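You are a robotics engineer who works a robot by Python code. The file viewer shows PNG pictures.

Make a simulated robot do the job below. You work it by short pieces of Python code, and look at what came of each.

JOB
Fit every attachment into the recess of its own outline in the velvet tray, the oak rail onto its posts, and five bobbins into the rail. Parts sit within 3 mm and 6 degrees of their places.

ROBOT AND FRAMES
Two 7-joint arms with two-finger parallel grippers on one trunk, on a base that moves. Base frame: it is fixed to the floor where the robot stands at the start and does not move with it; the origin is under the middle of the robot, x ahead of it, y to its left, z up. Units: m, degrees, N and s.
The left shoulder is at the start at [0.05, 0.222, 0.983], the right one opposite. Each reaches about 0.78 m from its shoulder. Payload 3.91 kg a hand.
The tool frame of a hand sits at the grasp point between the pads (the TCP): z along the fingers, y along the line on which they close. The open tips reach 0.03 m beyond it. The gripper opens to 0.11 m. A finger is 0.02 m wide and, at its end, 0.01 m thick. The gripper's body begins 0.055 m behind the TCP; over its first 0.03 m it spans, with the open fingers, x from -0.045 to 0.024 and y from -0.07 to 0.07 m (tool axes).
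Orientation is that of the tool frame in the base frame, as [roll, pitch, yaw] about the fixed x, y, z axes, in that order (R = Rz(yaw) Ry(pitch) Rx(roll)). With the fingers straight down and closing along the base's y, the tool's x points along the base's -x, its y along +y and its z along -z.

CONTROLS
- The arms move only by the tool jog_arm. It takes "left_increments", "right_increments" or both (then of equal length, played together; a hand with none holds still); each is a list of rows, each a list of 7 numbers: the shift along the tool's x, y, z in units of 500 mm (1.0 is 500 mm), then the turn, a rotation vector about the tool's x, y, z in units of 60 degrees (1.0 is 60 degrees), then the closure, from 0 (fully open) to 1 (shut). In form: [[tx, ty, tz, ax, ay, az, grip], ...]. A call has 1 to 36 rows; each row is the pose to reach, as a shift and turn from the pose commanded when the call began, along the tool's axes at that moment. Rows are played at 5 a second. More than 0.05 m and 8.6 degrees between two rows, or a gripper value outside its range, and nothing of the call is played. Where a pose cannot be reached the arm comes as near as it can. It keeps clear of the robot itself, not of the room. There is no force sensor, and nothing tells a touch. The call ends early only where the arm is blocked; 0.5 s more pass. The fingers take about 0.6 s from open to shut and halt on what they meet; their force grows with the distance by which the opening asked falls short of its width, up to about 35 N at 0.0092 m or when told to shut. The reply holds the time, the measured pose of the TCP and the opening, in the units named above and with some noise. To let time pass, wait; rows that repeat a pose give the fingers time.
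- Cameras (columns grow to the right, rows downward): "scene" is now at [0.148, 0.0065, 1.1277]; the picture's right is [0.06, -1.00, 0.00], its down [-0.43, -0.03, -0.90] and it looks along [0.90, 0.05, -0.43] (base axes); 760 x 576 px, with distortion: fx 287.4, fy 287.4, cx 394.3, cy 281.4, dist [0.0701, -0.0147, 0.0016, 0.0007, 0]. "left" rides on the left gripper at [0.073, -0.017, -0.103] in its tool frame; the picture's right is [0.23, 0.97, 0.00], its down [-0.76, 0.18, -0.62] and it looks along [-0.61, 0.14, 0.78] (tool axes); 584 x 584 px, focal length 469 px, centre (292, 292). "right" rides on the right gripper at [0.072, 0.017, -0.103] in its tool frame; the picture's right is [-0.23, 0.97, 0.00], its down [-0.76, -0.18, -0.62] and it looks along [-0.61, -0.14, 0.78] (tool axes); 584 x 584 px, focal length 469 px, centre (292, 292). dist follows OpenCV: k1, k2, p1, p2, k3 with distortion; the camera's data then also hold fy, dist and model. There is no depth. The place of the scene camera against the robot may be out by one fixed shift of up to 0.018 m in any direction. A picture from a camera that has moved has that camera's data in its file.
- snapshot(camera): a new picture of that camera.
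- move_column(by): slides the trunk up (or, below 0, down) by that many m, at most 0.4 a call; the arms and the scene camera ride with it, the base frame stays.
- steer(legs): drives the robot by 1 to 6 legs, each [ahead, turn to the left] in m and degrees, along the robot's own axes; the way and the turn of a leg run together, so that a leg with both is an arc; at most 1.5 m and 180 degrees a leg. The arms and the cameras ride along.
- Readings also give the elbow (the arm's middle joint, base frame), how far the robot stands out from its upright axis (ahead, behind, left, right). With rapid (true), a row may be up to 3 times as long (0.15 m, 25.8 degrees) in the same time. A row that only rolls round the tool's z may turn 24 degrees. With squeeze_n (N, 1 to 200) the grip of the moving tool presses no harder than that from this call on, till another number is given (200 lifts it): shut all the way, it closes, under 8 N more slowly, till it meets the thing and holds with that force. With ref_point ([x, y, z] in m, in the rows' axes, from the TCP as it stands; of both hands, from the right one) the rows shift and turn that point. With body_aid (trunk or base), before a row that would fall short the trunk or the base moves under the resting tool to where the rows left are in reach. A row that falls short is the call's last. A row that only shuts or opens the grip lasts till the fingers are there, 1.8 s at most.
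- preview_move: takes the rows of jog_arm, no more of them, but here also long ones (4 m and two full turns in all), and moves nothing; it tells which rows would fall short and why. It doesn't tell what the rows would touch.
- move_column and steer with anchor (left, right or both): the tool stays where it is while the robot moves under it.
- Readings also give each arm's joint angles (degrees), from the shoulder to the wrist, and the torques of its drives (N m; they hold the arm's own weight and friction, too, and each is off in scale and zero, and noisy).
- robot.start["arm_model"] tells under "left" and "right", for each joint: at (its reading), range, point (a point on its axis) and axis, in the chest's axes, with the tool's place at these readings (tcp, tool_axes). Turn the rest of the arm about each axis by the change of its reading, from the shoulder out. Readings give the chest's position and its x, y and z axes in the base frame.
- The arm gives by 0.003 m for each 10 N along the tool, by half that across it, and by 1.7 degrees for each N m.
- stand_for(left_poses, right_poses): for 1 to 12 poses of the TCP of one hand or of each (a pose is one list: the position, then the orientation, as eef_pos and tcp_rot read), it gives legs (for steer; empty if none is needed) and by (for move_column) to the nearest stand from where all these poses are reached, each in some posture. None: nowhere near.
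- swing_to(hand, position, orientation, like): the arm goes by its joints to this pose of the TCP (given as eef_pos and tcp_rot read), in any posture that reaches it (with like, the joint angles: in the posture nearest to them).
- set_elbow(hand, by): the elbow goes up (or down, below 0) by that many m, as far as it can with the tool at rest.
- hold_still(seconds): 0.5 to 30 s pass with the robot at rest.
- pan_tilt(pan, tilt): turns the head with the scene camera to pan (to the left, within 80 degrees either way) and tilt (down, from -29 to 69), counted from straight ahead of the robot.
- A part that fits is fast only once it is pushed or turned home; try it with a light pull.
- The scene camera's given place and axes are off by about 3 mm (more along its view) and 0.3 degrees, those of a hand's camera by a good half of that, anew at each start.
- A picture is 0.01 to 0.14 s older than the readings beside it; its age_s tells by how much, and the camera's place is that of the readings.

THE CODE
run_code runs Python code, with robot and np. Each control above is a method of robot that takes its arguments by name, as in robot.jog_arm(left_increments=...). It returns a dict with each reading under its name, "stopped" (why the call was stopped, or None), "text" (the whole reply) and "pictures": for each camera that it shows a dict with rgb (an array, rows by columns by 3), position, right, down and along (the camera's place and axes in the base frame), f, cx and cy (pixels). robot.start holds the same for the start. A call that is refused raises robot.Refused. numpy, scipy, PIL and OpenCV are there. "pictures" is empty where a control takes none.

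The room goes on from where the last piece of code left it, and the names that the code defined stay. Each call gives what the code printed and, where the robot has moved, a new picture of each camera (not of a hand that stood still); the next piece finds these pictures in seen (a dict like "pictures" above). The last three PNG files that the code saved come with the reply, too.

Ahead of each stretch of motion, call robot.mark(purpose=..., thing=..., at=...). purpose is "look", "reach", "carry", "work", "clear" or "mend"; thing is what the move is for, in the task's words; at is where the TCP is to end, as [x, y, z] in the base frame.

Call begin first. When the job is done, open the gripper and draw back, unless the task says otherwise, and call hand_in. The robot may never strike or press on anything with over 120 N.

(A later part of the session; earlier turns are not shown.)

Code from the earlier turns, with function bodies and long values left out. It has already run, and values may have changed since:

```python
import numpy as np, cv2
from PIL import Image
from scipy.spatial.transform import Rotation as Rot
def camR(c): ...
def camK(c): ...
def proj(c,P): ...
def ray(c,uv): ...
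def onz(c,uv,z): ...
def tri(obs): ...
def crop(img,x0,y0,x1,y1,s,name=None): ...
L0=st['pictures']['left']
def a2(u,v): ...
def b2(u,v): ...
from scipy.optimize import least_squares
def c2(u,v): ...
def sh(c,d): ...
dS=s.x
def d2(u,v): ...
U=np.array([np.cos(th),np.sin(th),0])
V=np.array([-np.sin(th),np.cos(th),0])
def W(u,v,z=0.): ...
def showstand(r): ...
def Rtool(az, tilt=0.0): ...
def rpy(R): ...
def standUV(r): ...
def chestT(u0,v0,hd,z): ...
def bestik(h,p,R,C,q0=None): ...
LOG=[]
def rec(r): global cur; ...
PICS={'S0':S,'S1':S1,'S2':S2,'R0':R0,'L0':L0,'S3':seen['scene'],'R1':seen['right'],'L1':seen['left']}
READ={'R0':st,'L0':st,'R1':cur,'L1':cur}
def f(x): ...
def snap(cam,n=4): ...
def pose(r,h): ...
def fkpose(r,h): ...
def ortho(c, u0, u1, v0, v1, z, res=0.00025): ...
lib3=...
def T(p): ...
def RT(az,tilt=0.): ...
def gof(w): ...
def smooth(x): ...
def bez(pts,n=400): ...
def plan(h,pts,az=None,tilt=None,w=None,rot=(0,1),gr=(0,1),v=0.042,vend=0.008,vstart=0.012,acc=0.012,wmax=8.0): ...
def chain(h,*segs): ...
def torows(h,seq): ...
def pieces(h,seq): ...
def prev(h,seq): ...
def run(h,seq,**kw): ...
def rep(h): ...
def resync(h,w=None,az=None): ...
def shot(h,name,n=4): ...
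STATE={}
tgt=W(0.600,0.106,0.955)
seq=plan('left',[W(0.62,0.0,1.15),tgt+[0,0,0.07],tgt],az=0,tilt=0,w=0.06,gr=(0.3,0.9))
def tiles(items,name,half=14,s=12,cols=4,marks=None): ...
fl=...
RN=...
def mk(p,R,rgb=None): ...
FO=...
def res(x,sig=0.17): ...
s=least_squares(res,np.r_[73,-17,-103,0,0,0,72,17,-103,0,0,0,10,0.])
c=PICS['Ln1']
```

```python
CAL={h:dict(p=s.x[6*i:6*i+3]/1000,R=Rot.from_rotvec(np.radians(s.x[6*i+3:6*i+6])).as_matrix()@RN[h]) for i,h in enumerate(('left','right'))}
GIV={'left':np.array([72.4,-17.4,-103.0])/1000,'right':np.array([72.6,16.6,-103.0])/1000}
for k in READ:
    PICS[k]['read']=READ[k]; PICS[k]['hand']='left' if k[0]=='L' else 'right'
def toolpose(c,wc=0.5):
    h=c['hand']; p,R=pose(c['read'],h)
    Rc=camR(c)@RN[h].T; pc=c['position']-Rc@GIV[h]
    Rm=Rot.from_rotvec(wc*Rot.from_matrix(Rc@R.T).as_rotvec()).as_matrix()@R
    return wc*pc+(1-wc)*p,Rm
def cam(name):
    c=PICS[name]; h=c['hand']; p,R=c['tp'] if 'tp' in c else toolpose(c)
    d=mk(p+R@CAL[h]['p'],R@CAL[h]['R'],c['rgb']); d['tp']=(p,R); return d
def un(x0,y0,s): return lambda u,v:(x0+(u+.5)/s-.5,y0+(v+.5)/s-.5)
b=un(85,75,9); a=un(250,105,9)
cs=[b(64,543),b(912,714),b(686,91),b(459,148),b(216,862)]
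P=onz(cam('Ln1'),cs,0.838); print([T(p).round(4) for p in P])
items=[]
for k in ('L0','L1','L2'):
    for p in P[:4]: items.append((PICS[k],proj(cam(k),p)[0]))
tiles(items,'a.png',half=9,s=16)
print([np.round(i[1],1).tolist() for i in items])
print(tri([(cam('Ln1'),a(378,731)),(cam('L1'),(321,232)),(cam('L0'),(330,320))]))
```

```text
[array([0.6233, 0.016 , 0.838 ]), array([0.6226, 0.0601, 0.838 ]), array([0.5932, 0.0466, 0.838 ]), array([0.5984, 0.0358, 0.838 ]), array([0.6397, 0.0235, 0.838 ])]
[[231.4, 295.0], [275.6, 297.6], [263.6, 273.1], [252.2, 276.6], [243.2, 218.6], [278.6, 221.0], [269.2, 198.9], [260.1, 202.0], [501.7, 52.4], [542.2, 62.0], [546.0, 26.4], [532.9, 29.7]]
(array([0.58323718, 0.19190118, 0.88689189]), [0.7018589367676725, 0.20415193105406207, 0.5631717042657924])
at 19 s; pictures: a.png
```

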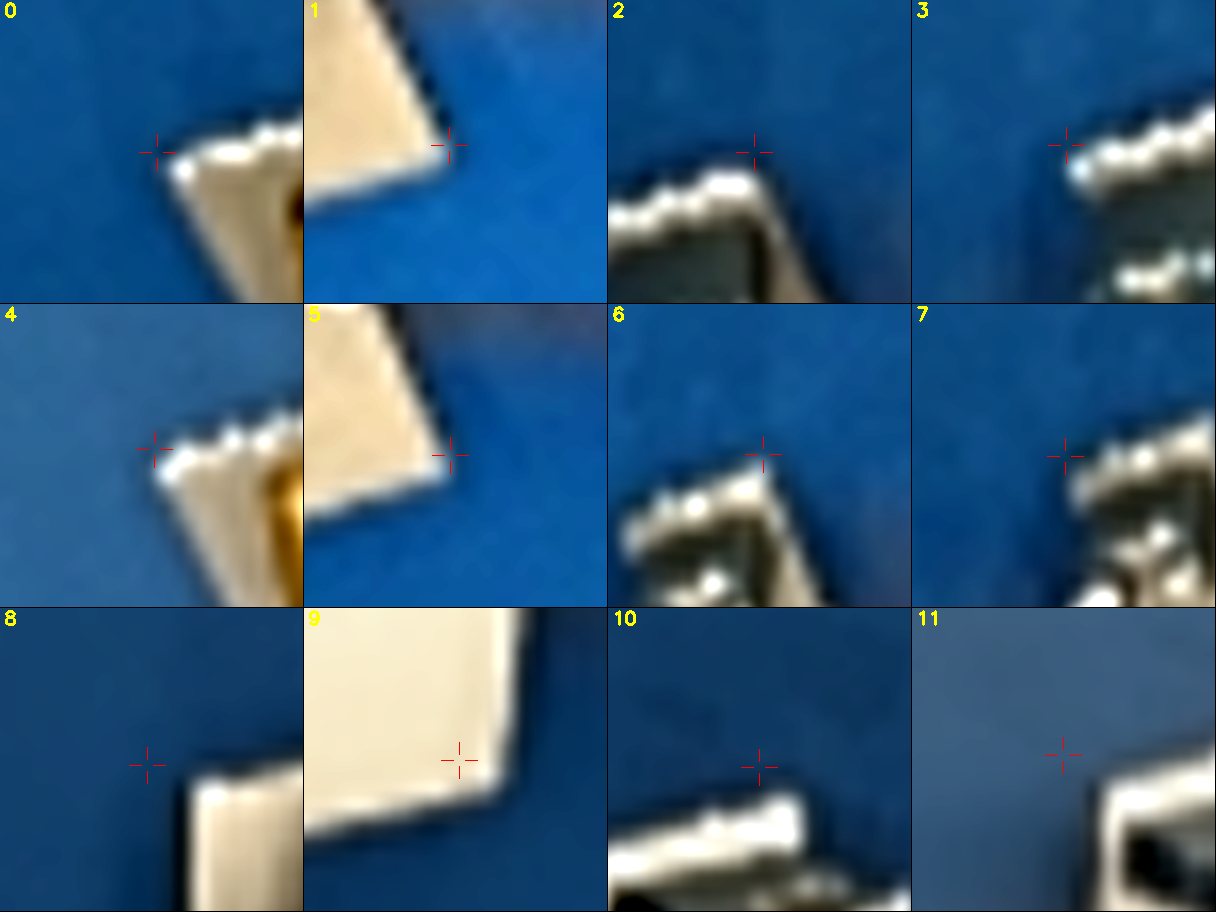

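```python
off={'L0':[(0.8,0.7),(0.1,0.8),(0,0.9),(0.2,0.9)],'L1':[(0.2,0.9),(0,1.3),(0.1,0.5),(0.2,1.2)],'L2':[(2.8,1.1),(2.5,2.1),(2.6,1.3),(2.6,1.7)]}
for j in range(4):
    o=[(cam(k),items[4*i+j][1]+np.array(off[k][j])) for i,k in enumerate(('L0','L1','L2'))]+[(cam('Ln1'),cs[j])]
    Pq,e=tri(o); print(T(Pq).round(4),np.round(e,1), T(tri([o[2],o[3]])[0]).round(4),T(tri([o[0],o[3]])[0]).round(4))
cn=cam('Ln1')
for z in (0.836,0.838,0.840,0.842):
    B=onz(cn,a(384,104),z)[0]; d=B-cn['position']; d[2]=0; ax=B+0.007*d/np.linalg.norm(d)
    v=ray(cn,a(378,731))[0]; t=np.linalg.norm((ax-cn['position'])[:2])/np.linalg.norm(v[:2]); print(z,T(ax).round(4),T(cn['position']+t*v).round(4))
print(T(cn['tp'][0]))
```

```text
[0.6225 0.017  0.8409] [0.6 0.5 1.1 1.2] [0.6225 0.0173 0.8413] [0.622  0.0169 0.8406]
[0.6223 0.0607 0.8409] [0.9 0.5 1.7 2. ] [0.6224 0.0611 0.8414] [0.6216 0.0604 0.8404]
[0.5926 0.0471 0.8409] [0.6 0.4 1.4 0.8] [0.5928 0.0475 0.8416] [0.5927 0.0468 0.84  ]
[0.5981 0.0365 0.841 ] [0.8 0.4 1.4 1.6] [0.5982 0.0369 0.8415] [0.5978 0.0362 0.8402]
0.836 [0.601 0.108 0.836] [0.601  0.1079 0.8939]
0.838 [0.6004 0.1078 0.838 ] [0.6004 0.1077 0.8953]
0.84 [0.5997 0.1077 0.84  ] [0.5998 0.1076 0.8966]
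0.842 [0.5991 0.1075 0.842 ] [0.5991 0.1074 0.898 ]
[0.59809942 0.10567175 0.9536897 ]
at 19 s; pictures: none, as the robot has not moved
```

```python
ZT=0.839
def sync(h,name):
    p,R=cam(name)['tp']; s=STATE[h]; print('sync',(1000*T(p-s['p'])).round(1),T(np.degrees(Rot.from_matrix(R@s['R'].T).as_rotvec())).round(2))
    s['p']=p; s['R']=R
sync('left','Ln1')
g=W(0.600,0.1077,0.896)
robot.mark(purpose="reach",thing="needle case",at=g.tolist())
seq=chain('left',dict(pts=[g+[0,0,0.035],g],w=0.028,gr=(0,0.8),v=0.025,vend=0.005),[dict(w=0.016),dict(w=0.009),dict(w=0.009)])
run('left',seq); c=shot('left','Ln2')
if 0.009<cur['left_width']<0.016:
    hv=W(0.594,-0.412,0.926)
    robot.mark(purpose="carry",thing="needle case",at=hv.tolist())
    seq=plan('left',[g+[0,0,0.05],W(0.6,0.03,0.975),W(0.594,-0.35,0.975),hv+[0,0,0.035],hv])
    print(len(seq),prev('left',seq))
    run('left',seq); c=shot('left','Ln3')
Image.fromarray(np.hstack([crop(PICS[k]['rgb'],170,90,420,360,3) for k in('Ln2','Ln3')])).save('a.png')
```

```text
sync [-1.9 -0.3 -1.3] [-0.2   0.02 -0.21]
left t 21.7 T [0.6    0.1077 0.8983] err mm [0.  0.  2.3] rot err [0.4 0.1 0.3] w 0.0145 q [108.6, 87.3, -117.9, 113.3, -93.2, 81.4, -152.9] elbow [0.34 0.22 1.13] chest z 1.1313
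Ln2 cam in tool(read) [  71.1  -18.6 -101.6] in tool(cmd) [  70.8  -19.6 -103.9]
17 every row is in reach
left t 25.5 T [ 0.5971 -0.413   0.9265] err mm [ 3.1 -1.   0.5] rot err [0.1 0.1 0.4] w 0.0145 q [103.3, -6.2, -105.9, 89.0, -75.9, 73.5, -87.6] elbow [ 0.59 -0.13  1.19] chest z 1.1311
Ln3 cam in tool(read) [  71.9  -17.  -102.5] in tool(cmd) [  68.4  -18.7 -103.1]
at 26 s; pictures: scene, left, a.png
```

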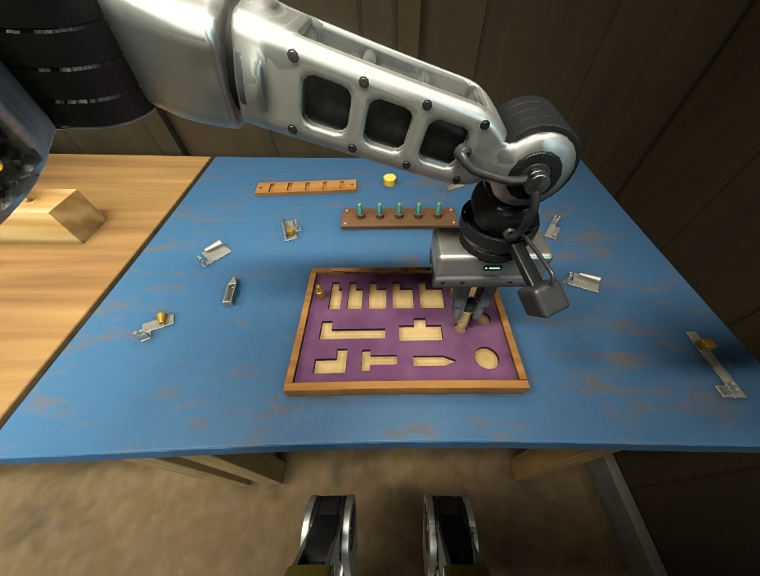

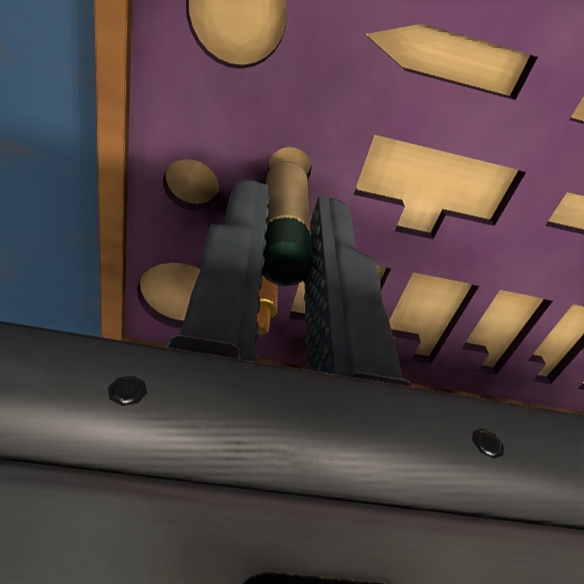

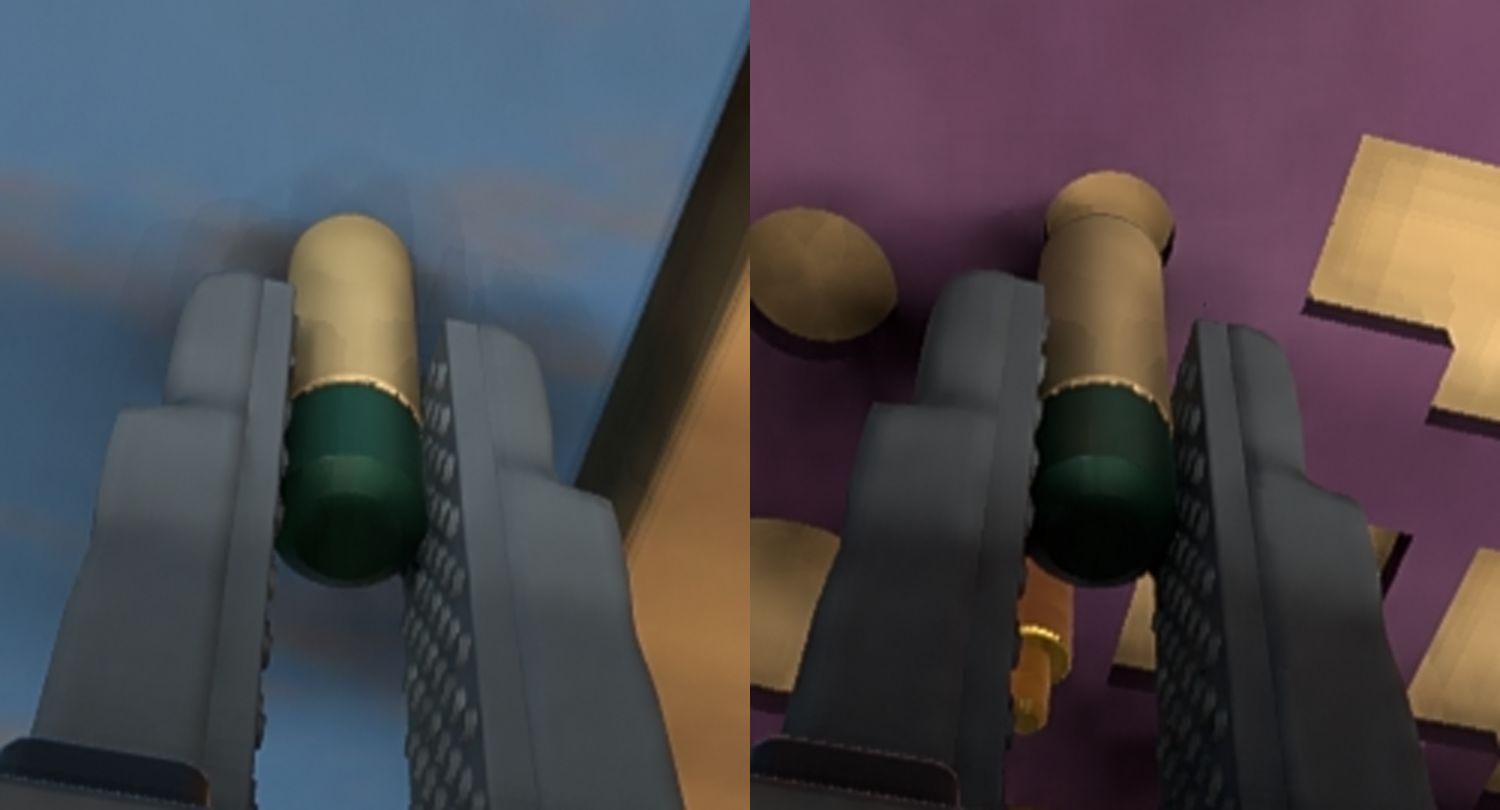

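```python
lib4=r'''
from scipy.ndimage import map_coordinates, gaussian_filter
from scipy.optimize import least_squares
TC=np.array([0.61,-0.335])
def polyof(kind,p):
    if kind=='L':   # tab up at the left (+V): u0,u1,u2 ; v0,v1,v2
        u0,u1,u2,v0,v1,v2=p; return np.array([(u0,v0),(u0,v1),(u1,v1),(u1,v2),(u2,v2),(u2,v0)])
    if kind=='J':
        u0,u1,u2,v0,v1,v2=p; return np.array([(u1,v0),(u1,v1),(u0,v1),(u0,v2),(u2,v2),(u2,v0)])
    if kind=='T':
        u0,u1,u2,v0,v1,v2,v3=p; return np.array([(u1,v0),(u1,v1),(u0,v1),(u0,v2),(u1,v2),(u1,v3),(u2,v3),(u2,v0)])
    if kind=='Q':
        u0,u1,u2,u3,v0,v1,v2=p; return np.array([(u0,v0),(u0,v1),(u1,v1),(u1,v2),(u2,v2),(u2,v1),(u3,v1),(u3,v0)])
    if kind=='S':
        u0,u2,v0,v1,v2=p; return np.array([(u0,v0),(u0,v1),((u0+u2)/2,v2),(u2,v1),(u2,v0)])
    if kind=='O':
        a=-np.arange(24)*np.pi/12; return np.c_[p[0]+p[2]*np.cos(a),p[1]+p[2]*np.sin(a)]
def rot2(a): a=np.radians(a); return np.array([[np.cos(a),-np.sin(a)],[np.sin(a),np.cos(a)]])
def W2(uv,z):
    uv=np.atleast_2d(uv); P=uv[:,:1]*U+uv[:,1:2]*V; P[:,2]=z; return P
def traypts(uv,thd): return (np.atleast_2d(uv)-TC)@rot2(thd).T+TC
def edge_scan(ch,uv,n,half,sign=-1):
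    """strongest step of ch along n (2D unit) near uv; returns offset, strength"""
    t=np.arange(-half-1.5,half+1.51,0.25); tg=np.stack([-n[:,1],n[:,0]],1)
    pr=0
    for k in(-1,0,1):
        X=uv[:,None,:]+t[None,:,None]*n[:,None,:]+k*0.8*tg[:,None,:]
        pr=pr+map_coordinates(ch,[X[...,1],X[...,0]],order=1,mode='nearest')/3
    g=np.gradient(pr,0.25,axis=1); g=np.abs(g) if sign==0 else sign*g
    g=gaussian_filter(g,(0,1.5)); gi=g[:,6:-6]; i=gi.argmax(1)+6; r=np.arange(len(uv))
    idx=np.clip(i[:,None]+np.arange(-5,6)[None],0,len(t)-1); wv=np.clip(g[r[:,None],idx]-0.4*g[r,i][:,None],0,None)+1e-9
    return (wv*t[idx]).sum(1)/wv.sum(1),g[r,i]
def samp(img,uv): return np.stack([map_coordinates(img[...,k].astype(np.float32),[uv[:,1],uv[:,0]],order=1,mode='nearest') for k in range(3)],1)
def perturb(c,d):
    p,R=c['tp']; dR=Rot.from_rotvec(np.radians(d[3:6])).as_matrix()
    o=mk(p+d[:3]/1000+dR@(c['position']-p),dR@camR(c),c['rgb']); o['tp']=(p+d[:3]/1000,dR@R); return o
def recpts(s,shapes,thd,zv,zf):
    out=np.zeros((len(s),3)); out2=np.zeros((len(s),3)); polys={}
    for i,(k,e,f,lev) in enumerate(s):
        if k not in polys:
            kind,p=shapes[k]; polys[k]=traypts(polyof(kind,p),thd)
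            if kind=='O': pass
        Q=polys[k]; a=Q[e]; b=Q[(e+1)%len(Q)]
        out[i,:2]=a+f*(b-a); out[i,2]=zf if lev else zv
    return W2(out[:,:2],out[:,2])
def recsamples(c,shapes,thd,zv,zf,half,keys=None):
    S_=[];N=[];cp=T(c['position'])[:2]
    for k,(kind,p) in shapes.items():
        if keys is not None and k not in keys: continue
        Q=traypts(polyof(kind,p),thd); area=np.sum(Q[:,0]*np.roll(Q[:,1],-1)-Q[:,1]*np.roll(Q[:,0],-1))
        top=proj(c,W2(Q,zv)).astype(np.float32); flo=proj(c,W2(Q,zf)).astype(np.float32)
        if np.any((W2(Q,zv)-c['position'])@c['along']<0.03): continue
        for e in range(len(Q)):
            a=Q[e]; b=Q[(e+1)%len(Q)]; L=np.linalg.norm(b-a); n=np.array([b[1]-a[1],a[0]-b[0]])/L*np.sign(area)
            fs=[0.] if kind=='O' else np.linspace(0.0015/L,1-0.0015/L,max(2,int(L/0.003)))
            for f in fs:
                q=a+f*(b-a)
                if kind=='O': n=q-Q.mean(0); n/=np.linalg.norm(n)
                lev=int((cp-q)@n<0); z=zf if lev else zv; t=np.array([-n[1],n[0]])
                uv=proj(c,W2([q,q+1e-4*t,q+1e-4*n],z))
                if not(4<uv[0,0]<579 and 4<uv[0,1]<400): continue
                if cv2.pointPolygonTest(top if lev else flo,(float(uv[0,0]),float(uv[0,1])),True)<-0.2: continue
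                d=uv[1]-uv[0]; m=np.array([-d[1],d[0]])/np.linalg.norm(d); m*=np.sign(m@(uv[2]-uv[0]))
                S_.append((k,e,f,lev)); N.append(m)
    if not S_: return [],np.zeros((0,2)),np.zeros((0,2))
    N=np.array(N); uv=proj(c,recpts(S_,shapes,thd,zv,zf)); G=c['rgb'][...,1].astype(np.float32)
    o,g=edge_scan(G,uv,N,half); X=uv+o[:,None]*N
    ci=samp(c['rgb'],X-2.5*N); co=samp(c['rgb'],X+2.0*N); co2=samp(c['rgb'],X+5.0*N)
    ok=(ci[:,0]>ci[:,1])&(ci[:,1]>1.15*ci[:,2])&(ci[:,1]>0.66*ci[:,0])&(co[:,1]<0.75*ci[:,1])&(g>6)&(np.abs(o)<half)&(co2[:,0]>1.15*co2[:,1])&(co2[:,2]>1.1*co2[:,1])
    return [x for x,k in zip(S_,ok) if k],X[ok],N[ok]
def draw(c,polys,x0,y0,x1,y1,s,gain=1.0):
    im=crop(c['rgb'],x0,y0,x1,y1,s).astype(np.float32); im=np.clip(255*(im/255)**(1/gain),0,255).astype(np.uint8)
    for P,col in polys:
        uv=(proj(c,P)-[x0,y0]+.5)*s-.5
        if np.abs(uv).max()>1e5: continue
        if len(uv)==1: cv2.drawMarker(im,tuple(uv[0].round().astype(int).tolist()),col,cv2.MARKER_CROSS,12,1)
        else: cv2.polylines(im,[(uv*16).round().astype(np.int32)],True,col,1,cv2.LINE_AA,4)
    return im
'''
open('lib4.py','w').write(lib4); exec(lib4)
uu=lambda *y:[0.73-k*0.00045 for k in y]; vv=lambda *x:[-0.17-(k-734)*0.00045 for k in x]
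SH={}
for i,x in enumerate([(836,863,877),(899,926,951),(971,998,1034),(1055,1082,1129),(1150,1177,1236)]): SH['H%d'%(i+1)]=('L',np.array(uu(102,135,224)+vv(*x)))
SH['tuck']=('L',np.array(uu(268,299,337)+vv(824,860,1032)))
SH['ruffler']=('T',np.array(uu(262,288,344)+vv(1075,1125,1165,1213)))
SH['binder']=('J',np.array(uu(370,403,444)+vv(824,885,917)))
SH['quilter']=('Q',np.array(uu(374,392,422,440)+vv(961,989,1067)))
SH['shuttle']=('S',np.array(uu(394,427)+vv(1116,1208,1243)))
for k,(x,y,r_) in dict(oil=(1349,136,45),thimble=(1352,265,24),needle=(1273,300,18.5),wax=(1335,401,35)).items(): SH[k]=('O',np.array(uu(y)+vv(x)+[r_*0.00045]))
TR=dict(th=0.,zv=0.858,zf=0.853)
def traypolys(col=(0,255,0)): return [(W2(traypts(polyof(*SH[k]),TR['th']),TR['zv']),col) for k in SH]
Image.fromarray(draw(cam('Ln3'),traypolys(),80,0,584,400,3,1.3)).save('a.png')
```

```text
at 26 s; pictures: a.png
```

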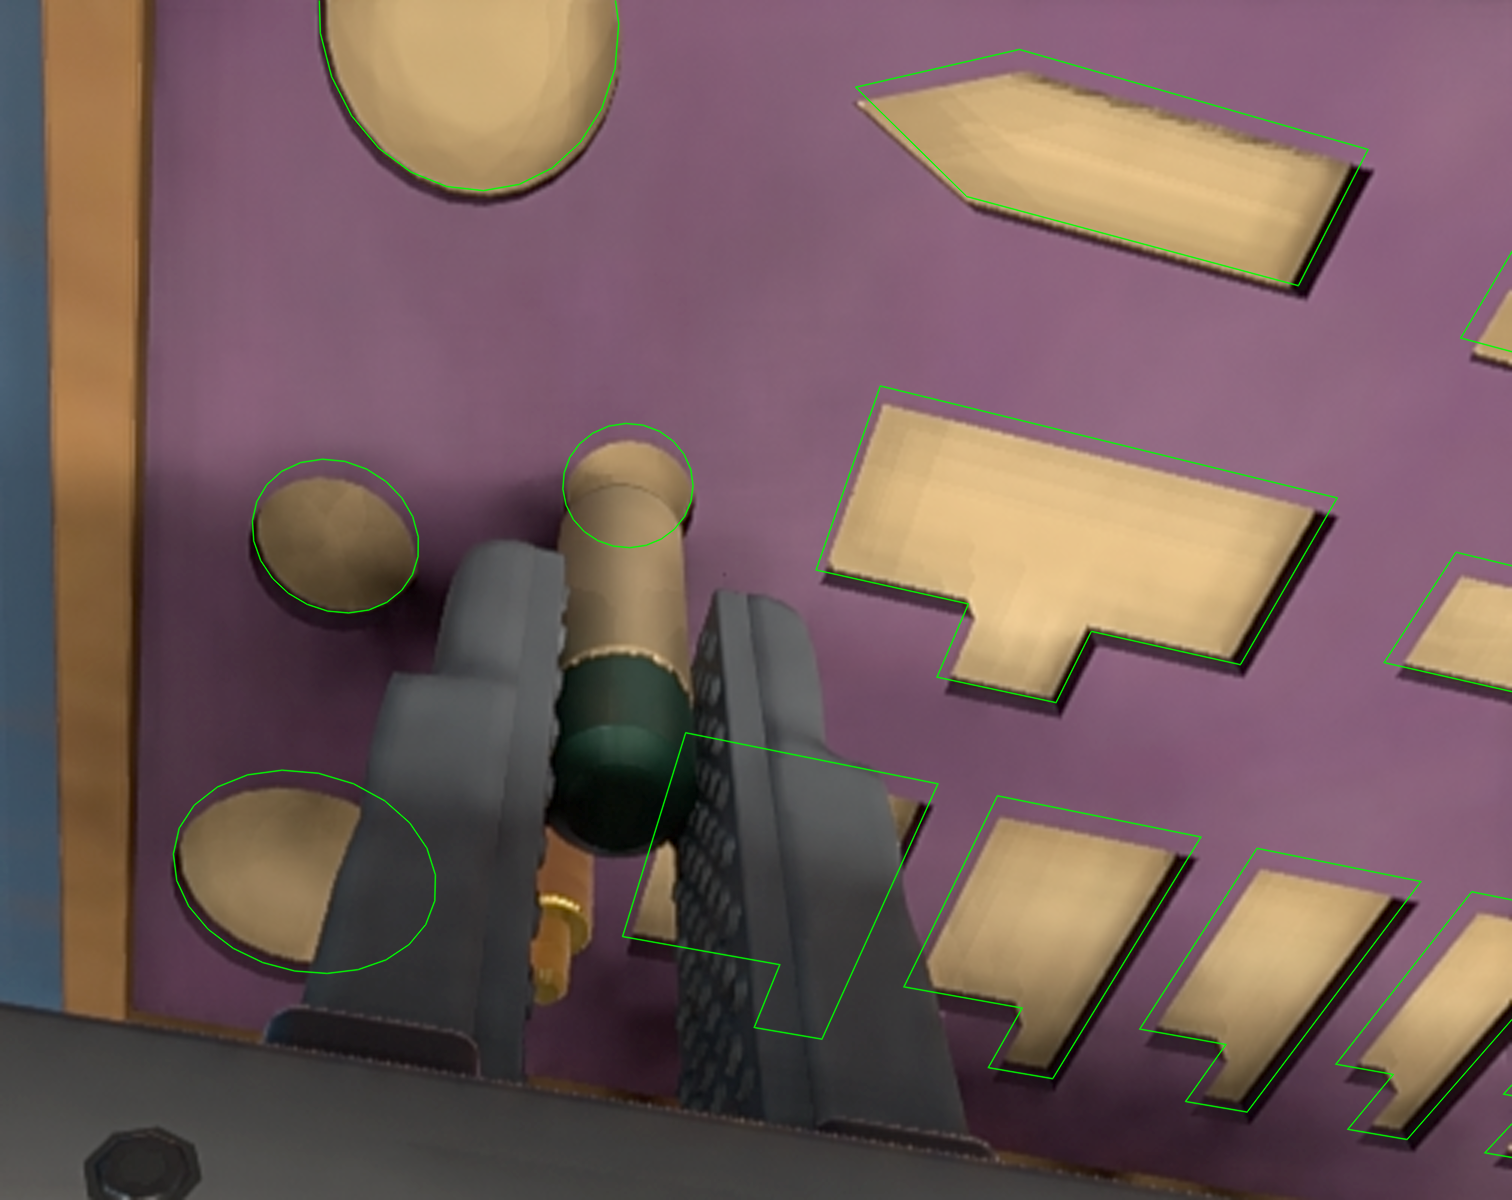

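```python
lib5=r'''
def fastpts(meta,shapes,thd,zv,zf):
    allv=[];base={};n=0
    for k,(kind,p) in shapes.items():
        Q=polyof(kind,p); allv.append(Q); base[k]=(n,len(Q)); n+=len(Q)
    A=traypts(np.vstack(allv),thd)
    if 'ia' not in meta:
        s=meta['s']; meta['ia']=np.array([base[k][0]+e for k,e,f,l in s]); meta['ib']=np.array([base[k][0]+(e+1)%base[k][1] for k,e,f,l in s])
        meta['f']=np.array([x[2] for x in s])[:,None]; meta['l']=np.array([x[3] for x in s])
    q=A[meta['ia']]*(1-meta['f'])+A[meta['ib']]*meta['f']
    return W2(q,np.where(meta['l']>0,zf,zv))
DV={}; BIAS={'left':0.,'right':0.}
def vcam(n): return perturb(cam(n),DV.get(n,np.zeros(6)))
def trayBA(views,halves=(6,3,2),verbose=True):
    keys=list(SH); sizes=[len(SH[k][1]) for k in keys]; ns=sum(sizes); cams={n:cam(n) for n in views}
    for half in halves:
        M={}
        for n in views:
            c=vcam(n); dist=c['position'][2]-0.858
            s_,X,N=recsamples(c,SH,TR['th'],TR['zv'],TR['zf'],max(2,half*min(1,0.2/dist))); 
            if len(s_)>5: M[n]=dict(s=s_,X=X,N=N)
        vs=list(M); p0=np.concatenate([SH[k][1] for k in keys])*1000
        x0=np.r_[p0,TR['th'],TR['zv']*1000,TR['zf']*1000,BIAS['left'],BIAS['right'],np.concatenate([DV.get(n,np.zeros(6)) for n in vs])]
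        def unpack(x):
            sh_={k:(SH[k][0],p/1000) for k,p in zip(keys,np.split(x[:ns],np.cumsum(sizes)[:-1]))}
            return sh_,x[ns],x[ns+1]/1000,x[ns+2]/1000,dict(left=x[ns+3],right=x[ns+4]),x[ns+5:].reshape(-1,6)
        def f(x,split=False):
            sh_,thd,zv,zf,bias,dv=unpack(x); out=[]
            for n,d in zip(vs,dv):
                c=perturb(cams[n],d); m=M[n]
                e=((proj(c,fastpts(m,sh_,thd,zv,zf))-m['X'])*m['N']).sum(1)+bias[PICS[n]['hand']]
                out.append(e if split else np.sign(e)*np.sqrt(np.log1p((e/0.5)**2)))
            if split: return out
            return np.concatenate(out+[(dv/np.array([.7,.7,.7,.15,.15,.12])).ravel(),(x[:ns]-p0)/5,[bias['left']/.2,bias['right']/.4]])
        s=least_squares(f,x0,method='lm',max_nfev=3000,x_scale=1.0,diff_step=1e-7)
        sh_,TR['th'],TR['zv'],TR['zf'],bias,dv=unpack(s.x); SH.update(sh_); BIAS.update(bias)
        for n,d in zip(vs,dv): DV[n]=d
    if verbose:
        for n,e in zip(vs,f(s.x,True)): print(n,len(e),'med|e|',np.median(np.abs(e)).round(2),DV[n].round(2))
        print({k:round(v,4) for k,v in TR.items()},BIAS)
'''
open('lib5.py','w').write(lib5); exec(lib5)
import time; t0=time.time()
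DV['Ln3']=np.array([-1.8,-0.25,0,0,0,0.])
trayBA(['R0','R1','L2','Ln3']); print(time.time()-t0)
for k,(kind,p) in SH.items(): print(k,(p*1000).round(1),np.diff(p*1000).round(1))
Image.fromarray(draw(vcam('Ln3'),traypolys(),80,0,584,400,3,1.3)).save('a.png')
```

```text
R0 556 med|e| 0.07 [ 0.38  0.12  0.79  0.03  0.03 -0.08]
R1 576 med|e| 0.07 [-0.28 -0.07  0.43  0.03 -0.   -0.07]
L2 163 med|e| 0.09 [ 0.09 -0.48 -0.78 -0.08 -0.01  0.11]
Ln3 278 med|e| 0.05 [-0.29  0.35 -0.44 -0.1  -0.16  0.06]
{'th': np.float64(0.0844), 'zv': np.float64(0.8591), 'zf': np.float64(0.8536)} {'left': np.float64(0.009286329185273024), 'right': np.float64(0.15596877094716569)}
14.681692600250244
H1 [ 685.4  671.5  631.6 -214.7 -226.5 -232.5] [ -13.9  -39.8 -846.4  -11.8   -5.9]
H2 [ 685.4  671.4  631.5 -242.8 -254.5 -265.4] [ -14.   -39.9 -874.4  -11.7  -10.9]
H3 [ 685.4  671.4  631.6 -275.7 -287.6 -303.5] [ -14.   -39.8 -907.4  -11.8  -15.9]
H4 [ 685.3  671.4  631.6 -313.7 -325.5 -346.5] [ -13.9  -39.8 -945.3  -11.8  -20.9]
H5 [ 685.4  671.5  631.7 -356.7 -368.6 -394.6] [ -13.9  -39.8 -988.4  -11.9  -26. ]
tuck [ 610.3  596.4  580.4 -208.9 -224.6 -302.4] [ -13.9  -16.1 -789.2  -15.7  -77.8]
ruffler [ 613.4  601.4  576.5 -322.7 -344.7 -362.6 -384.5] [ -12.   -24.9 -899.2  -22.   -17.9  -22. ]
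binder [ 565.3  551.3  531.3 -208.8 -236.8 -250.6] [ -14.   -20.1 -740.1  -28.   -13.8]
quilter [ 563.4  555.3  541.3  533.4 -271.  -282.8 -318.4] [  -8.1  -14.    -7.9 -804.4  -11.8  -35.7]
shuttle [ 553.6  539.2 -340.7 -381.8 -398.9] [ -14.5 -879.9  -41.1  -17.1]
oil [ 670.6 -446.8   19.8] [-1117.4   466.7]
thimble [ 612.5 -447.8   10.8] [-1060.3   458.6]
needle [ 596.4 -411.8    8.3] [-1008.2   420.1]
wax [ 550.5 -439.8   15.8] [-990.3  455.6]
at 26 s; pictures: a.png
```

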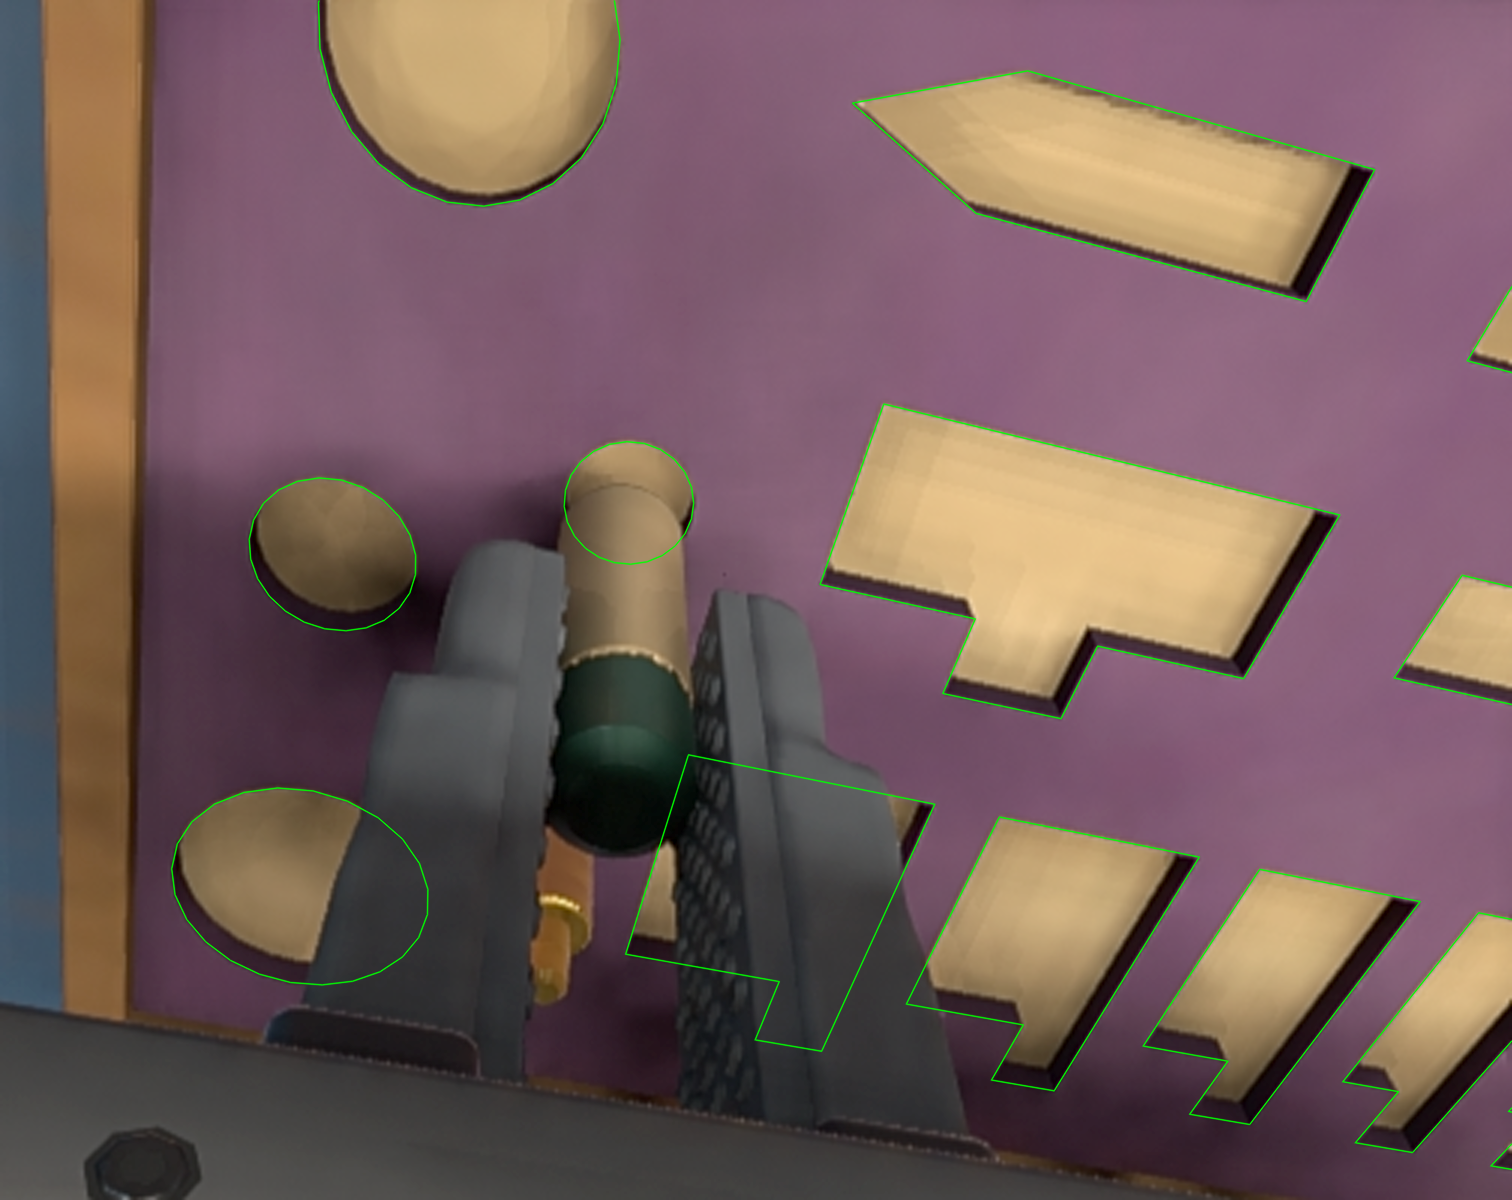

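```python
lib6=r'''
def fitcircle(c,u0,v0,r0,z,span=80,fixr=False,half=4,centre=None,ch=None,sign=0):
    """fit the arc of a horizontal circle at height z that faces the camera (or is centred on 'centre' deg)"""
    x=np.array([u0,v0,r0])*1000; cp=T(c['position'])
    a0=np.degrees(np.arctan2(cp[1]-v0,cp[0]-u0)) if centre is None else centre
    a=np.radians(a0+np.linspace(-span,span,41)); D=np.c_[np.cos(a),np.sin(a)]
    pts=lambda x,da=0,dr=0: proj(c,W2((x[:2]+((r0*1000 if fixr else x[2])+dr)*np.c_[np.cos(a+da),np.sin(a+da)])/1000,z))
    for hf in (half,2.5,2):
        uv=pts(x); d=pts(x,0.01)-uv; N=np.c_[-d[:,1],d[:,0]]; N/=np.linalg.norm(N,axis=1,keepdims=True); N*=np.sign((N*(pts(x,0,.1)-uv)).sum(1))[:,None]
        if ch is None:
            ci=np.median(samp(c['rgb'],uv-3*N),0); co=np.median(samp(c['rgb'],uv+3*N),0); wv=(ci-co)/np.linalg.norm(ci-co); im=(c['rgb']@wv).astype(np.float32); sg=-1
        else: im=ch; sg=sign
        o,g=edge_scan(im,uv,N,hf,sg); X=uv+o[:,None]*N; wt=np.clip(g/np.median(g),0,1)
        s=least_squares(lambda x:np.r_[wt*((pts(x)-X)*N).sum(1),(x[2]-r0*1000)*0.01],x,loss='cauchy',f_scale=0.3); x=s.x
    return x/1000,float(np.median(np.abs(s.fun[:-1])))
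def circ(u,v,r,z): a=np.linspace(0,2*np.pi,48); return W2(np.c_[u+r*np.cos(a),v+r*np.sin(a)],z)
def loc(name,half=6,verbose=True):
    """hand pose of a picture, corrected against the tray model"""
    c0=cam(name); d=DV.get(name,np.zeros(6)); b=BIAS[PICS[name]['hand']]
    for hf in (half,half,3,2):
        s_,X,N=recsamples(perturb(c0,d),SH,TR['th'],TR['zv'],TR['zf'],hf,keys=[k for k in SH if k not in DONE]); m=dict(s=s_)
        if len(s_)<8: print('too few edges',len(s_)); return None
        P=fastpts(m,SH,TR['th'],TR['zv'],TR['zf'])
        e=lambda d:((proj(perturb(c0,d),P)-X)*N).sum(1)+b
        sc=0.4 if hf<=3 else 1.5
        s=least_squares(lambda d:np.r_[np.sign(e(d))*np.sqrt(np.log1p((e(d)/sc)**2)),d/np.array([1,1,.8,.2,.2,.15])],d); d=s.x
    DV[name]=d
    if verbose: print('loc',name,len(s_),'med',np.median(np.abs(e(d))).round(2),'d',T(d[:3]).round(2),T(d[3:]).round(2),'sd',np.sqrt(np.diag(np.linalg.inv(s.jac.T@s.jac))).round(2))
    return vcam(name)
def syncv(h,name):
    p,R=vcam(name)['tp']; s=STATE[h]; print('sync',(1000*T(p-s['p'])).round(1),T(np.degrees(Rot.from_matrix(R@s['R'].T).as_rotvec())).round(2))
    s['p']=p; s['R']=R
'''
open('lib6.py','w').write(lib6); exec(lib6); DONE=set()
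c=cam('Ln2'); x,e=fitcircle(c,0.600,0.107,0.0073,ZT); print(x,e)
p,R=c['tp']; foot=R.T@(W(x[0],x[1],ZT)-p); print('foot in tool',foot*1000,T(p))
x1,e=fitcircle(cam('Ln1'),0.600,0.1077,0.0073,ZT); print(x1,e)
c3=vcam('Ln3'); p3,R3=c3['tp']; F=p3+R3@foot; print(T(F),T(p3),traypts(SH['needle'][1][:2],TR['th']))
Image.fromarray(np.hstack([draw(c,[(circ(*x,ZT),(255,0,0))],250,135,330,230,9),draw(c3,[(circ(*T(F)[:2],x[2],F[2]),(255,0,0))]+traypolys(),250,135,330,230,9,1.3)])).save('a.png')
```

```text
[0.60128765 0.10732972 0.00736982] 0.04052377580010056
foot in tool [-0.61118984 -0.20183916 58.63454854] [0.60073938 0.10716247 0.89763528]
[0.60034313 0.10767483 0.0070772 ] 0.06470319144820749
[ 0.59794028 -0.41257562  0.86724974] [ 0.59723965 -0.41239675  0.92588337] [[ 0.59650804 -0.41180572]]
at 26 s; pictures: a.png
```

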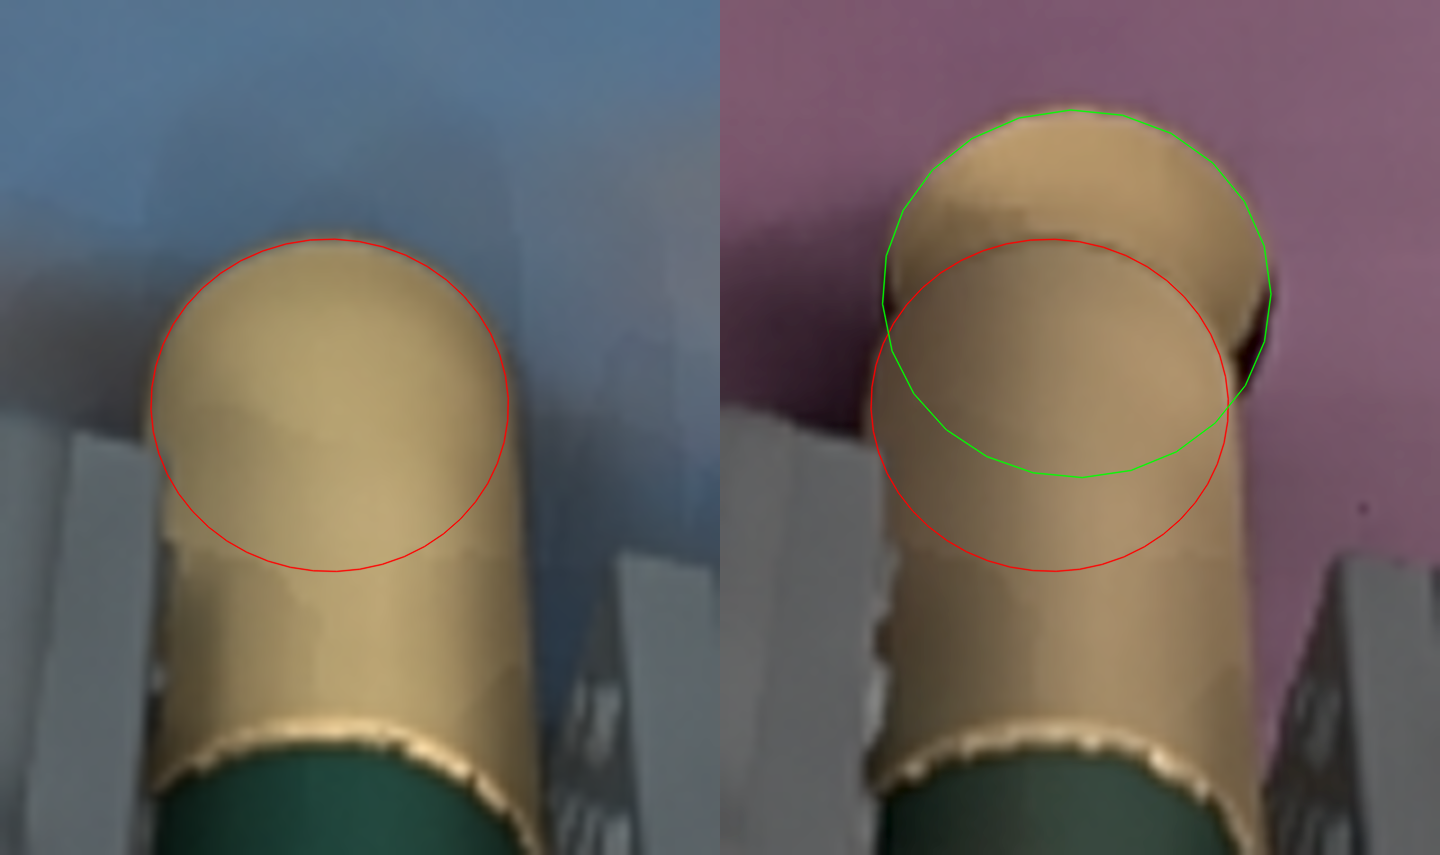

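```python
syncv('left','Ln3')
rc=traypts(SH['needle'][1][:2],TR['th'])[0]
tp=W(rc[0],rc[1],TR['zv']+0.0015)-RT(0)@foot
robot.mark(purpose="carry",thing="needle case",at=(tp-[0,0,0.007]).tolist())
p0=STATE['left']['p']
run('left',plan('left',[np.r_[tp[:2],p0[2]-0.002],tp],v=0.004,vend=0.003,vstart=0.004)); shot('left','Ln4')
c=loc('Ln4'); p,R=c['tp']; F=p+R@foot; print('foot',T(F),'recess',rc,'cmd err',1000*T(p-STATE['left']['p']))
pc,_=toolpose(PICS['Ln4'],1.0); pr,_=toolpose(PICS['Ln4'],0.0); print('cam-true',1000*T(pc-p),'read-true',1000*T(pr-p),'fk-true',1000*T(fkpose(cur,'left')[0]-p))
p3=vcam('Ln3')['tp'][0]; print('prev: cam-true',1000*T(toolpose(PICS['Ln3'],1.)[0]-p3),'read-true',1000*T(toolpose(PICS['Ln3'],0.)[0]-p3))
Image.fromarray(draw(c,[(circ(*T(F)[:2],x[2],F[2]),(255,0,0))]+traypolys(),250,135,330,230,9,1.3)).save('a.png')
```

```text
sync [ 3.2 -0.4 -0.1] [ 0.02 -0.09  0.45]
left t 26.4 T [ 0.5959 -0.4109  0.9184] err mm [ 0.   0.7 -0.8] rot err [ 0.2 -0.  -0.2] w 0.0145 q [102.6, -6.2, -106.5, 89.4, -76.6, 72.9, -87.6] elbow [ 0.59 -0.13  1.19] chest z 1.1311
Ln4 cam in tool(read) [  72.2  -17.7 -102.7] in tool(cmd) [  72.3  -17.1 -101.8]
loc Ln4 265 med 0.06 d [-0.05 -0.18  0.75] [-0.14 -0.11  0.11] sd [0.05 0.04 0.07 0.03 0.04 0.02]
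foot [ 0.59665832 -0.41148006  0.86033569] recess [ 0.59650804 -0.41180572] cmd err [ 0.03882308  0.30332831 -0.26311658]
cam-true [ 0.12556543 -0.00524074 -0.93713811] read-true [-0.02723669  0.36694912 -0.56904447] fk-true [ 0.80265554  0.96647304 -0.61619472]
prev: cam-true [ 0.59451464 -0.13977705  0.26109093] read-true [-0.11024537 -0.62712128  0.61663335]
at 26 s; pictures: scene, left, a.png
```

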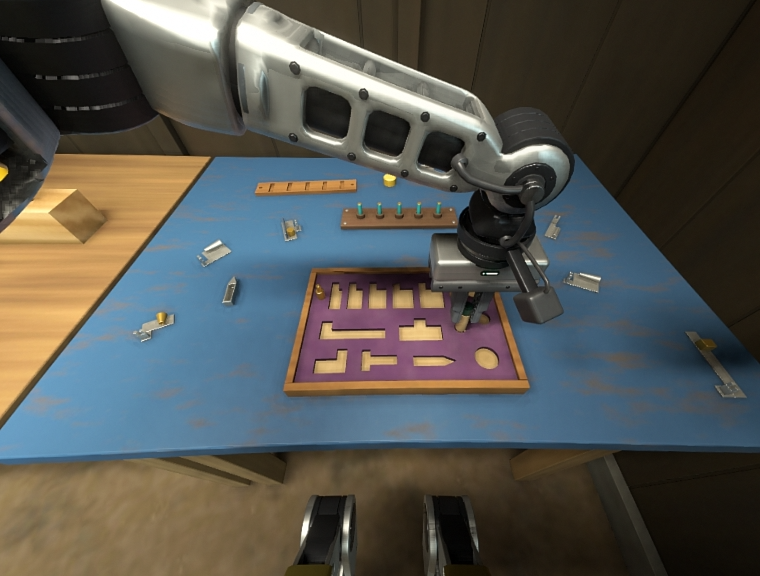

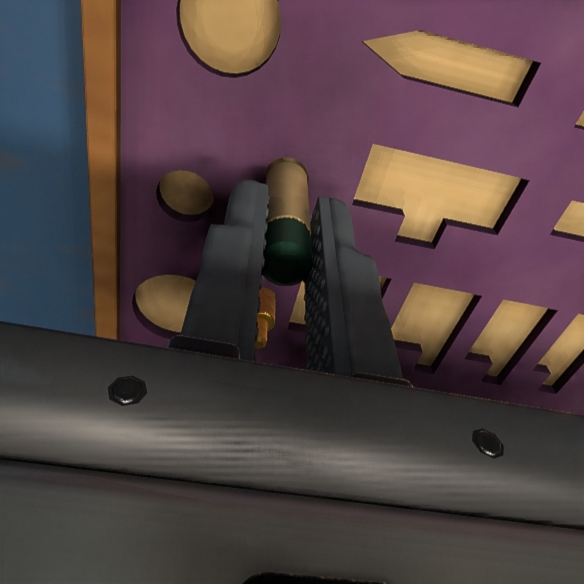

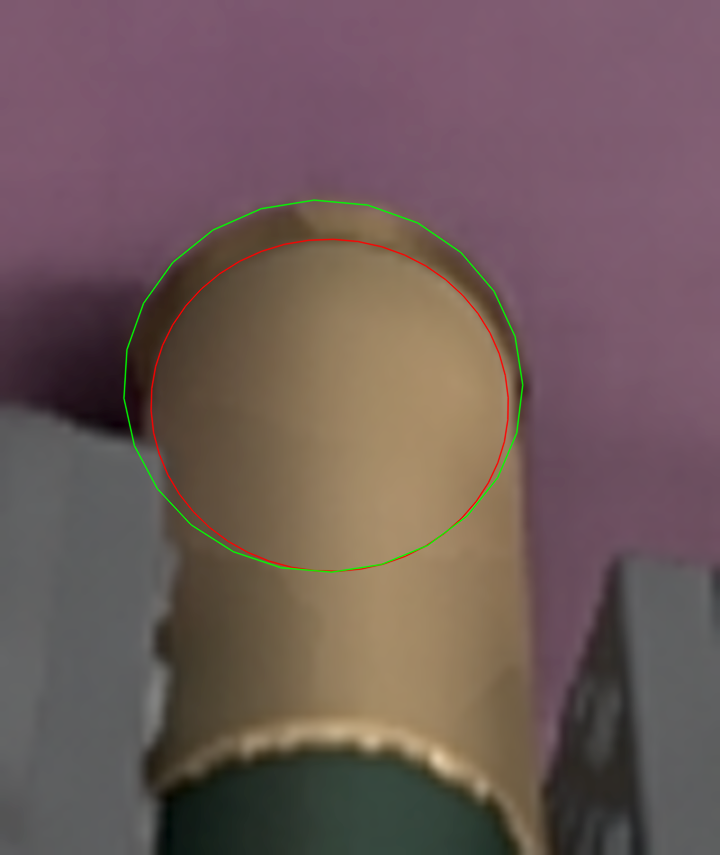

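```python
syncv('left','Ln4')
tp=W(rc[0],rc[1],TR['zf']-0.0025)-RT(0)@foot
robot.mark(purpose="work",thing="needle case: press home",at=tp.tolist())
run('left',plan('left',[np.r_[tp[:2],STATE['left']['p'][2]-0.002],tp],v=0.004,vend=0.002,vstart=0.004)); shot('left','Ln5')
def chk(name):
    c=loc(name); p,R=c['tp']; F=p+R@foot; print('foot',T(F).round(4),'cmd err',(1000*T(p-STATE['left']['p'])).round(2)); return c,F
c5,F5=chk('Ln5'); print(cur['left_joint torques'],LOG[-2]['left_joint torques'])
Image.fromarray(draw(c5,[(circ(*T(F5)[:2],x[2],F5[2]),(255,0,0))]+traypolys(),250,135,330,300,6,1.3)).save('a.png')
```

```text
sync [ 0.   0.3 -0.3] [ 0.02 -0.11 -0.06]
left t 27.3 T [ 0.5957 -0.4113  0.9112] err mm [-0.2  0.3  1.4] rot err [ 0.3 -0.  -0.2] w 0.0145 q [101.8, -6.6, -107.2, 89.0, -77.3, 72.3, -87.6] elbow [ 0.59 -0.14  1.19] chest z 1.1312
Ln5 cam in tool(read) [  70.5  -17.8 -103.2] in tool(cmd) [  70.8  -17.7 -104.5]
loc Ln5 253 med 0.08 d [-0.47 -0.29 -0.24] [-0.19 -0.08  0.14] sd [0.04 0.04 0.07 0.03 0.04 0.02]
foot [ 0.5969 -0.4118  0.8525] cmd err [ 0.28 -0.13  1.35]
[11.09, 0.91, 5.32, -1.26, -0.1, -0.2, 0.09] [12.29, 1.34, 5.88, -1.19, 0.04, -0.02, 0.1]
at 27 s; pictures: scene, left, a.png
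```

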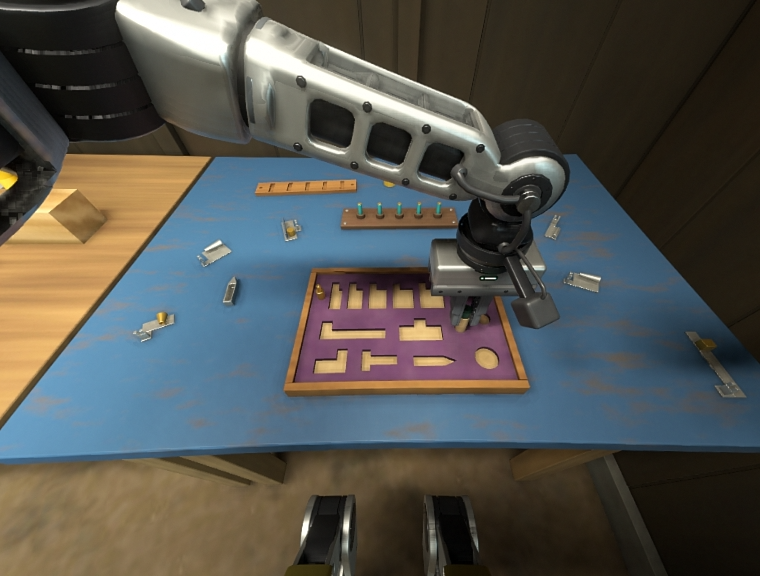

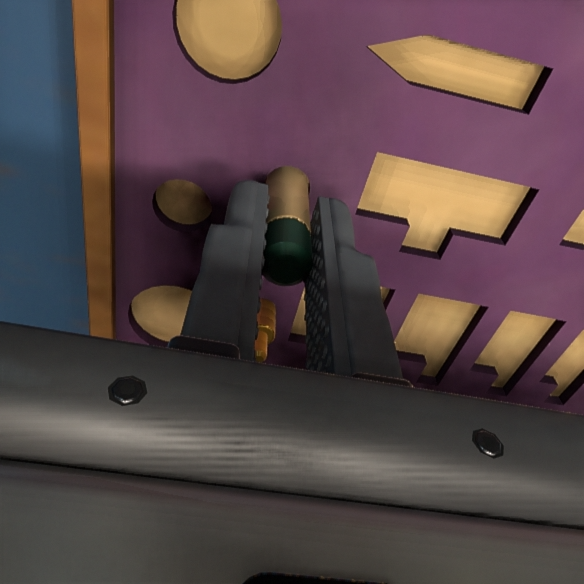

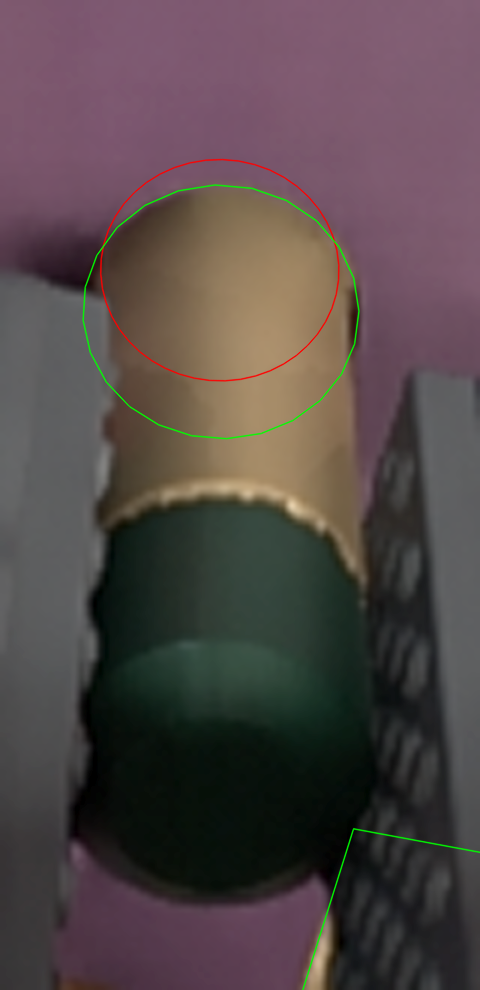

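```python
p0=STATE['left']['p'].copy()
robot.mark(purpose="work",thing="needle case: light pull",at=(p0+[0,0,0.0034]).tolist())
run('left',chain('left',[dict(p=p0+[0,0,0.002]),dict(p=p0+[0,0,0.0034])])); shot('left','Ln6')
c6,F6=chk('Ln6'); print(cur['left_joint torques'])
Image.fromarray(np.hstack([crop(PICS[k]['rgb'],250,135,330,300,6) for k in('Ln4','Ln5','Ln6')])).save('a.png')
```

```text
left t 28.0 T [ 0.5964 -0.4125  0.9138] err mm [ 0.5 -0.9  0.6] rot err [ 0.2 -0.  -0.2] w 0.0145 q [102.0, -6.4, -107.0, 89.2, -77.2, 72.4, -87.5] elbow [ 0.59 -0.13  1.19] chest z 1.1311
Ln6 cam in tool(read) [  71.7  -17.6 -102.2] in tool(cmd) [  71.3  -18.6 -102.7]
loc Ln6 260 med 0.08 d [-0.99  0.84 -0.38] [-0.19 -0.1   0.16] sd [0.05 0.04 0.07 0.03 0.04 0.02]
foot [ 0.5965 -0.412   0.8544] cmd err [-0.1  -0.22 -0.13]
[12.45, 1.81, 6.1, -1.0, 0.16, 0.08, 0.08]
at 28 s; pictures: scene, a.png
```

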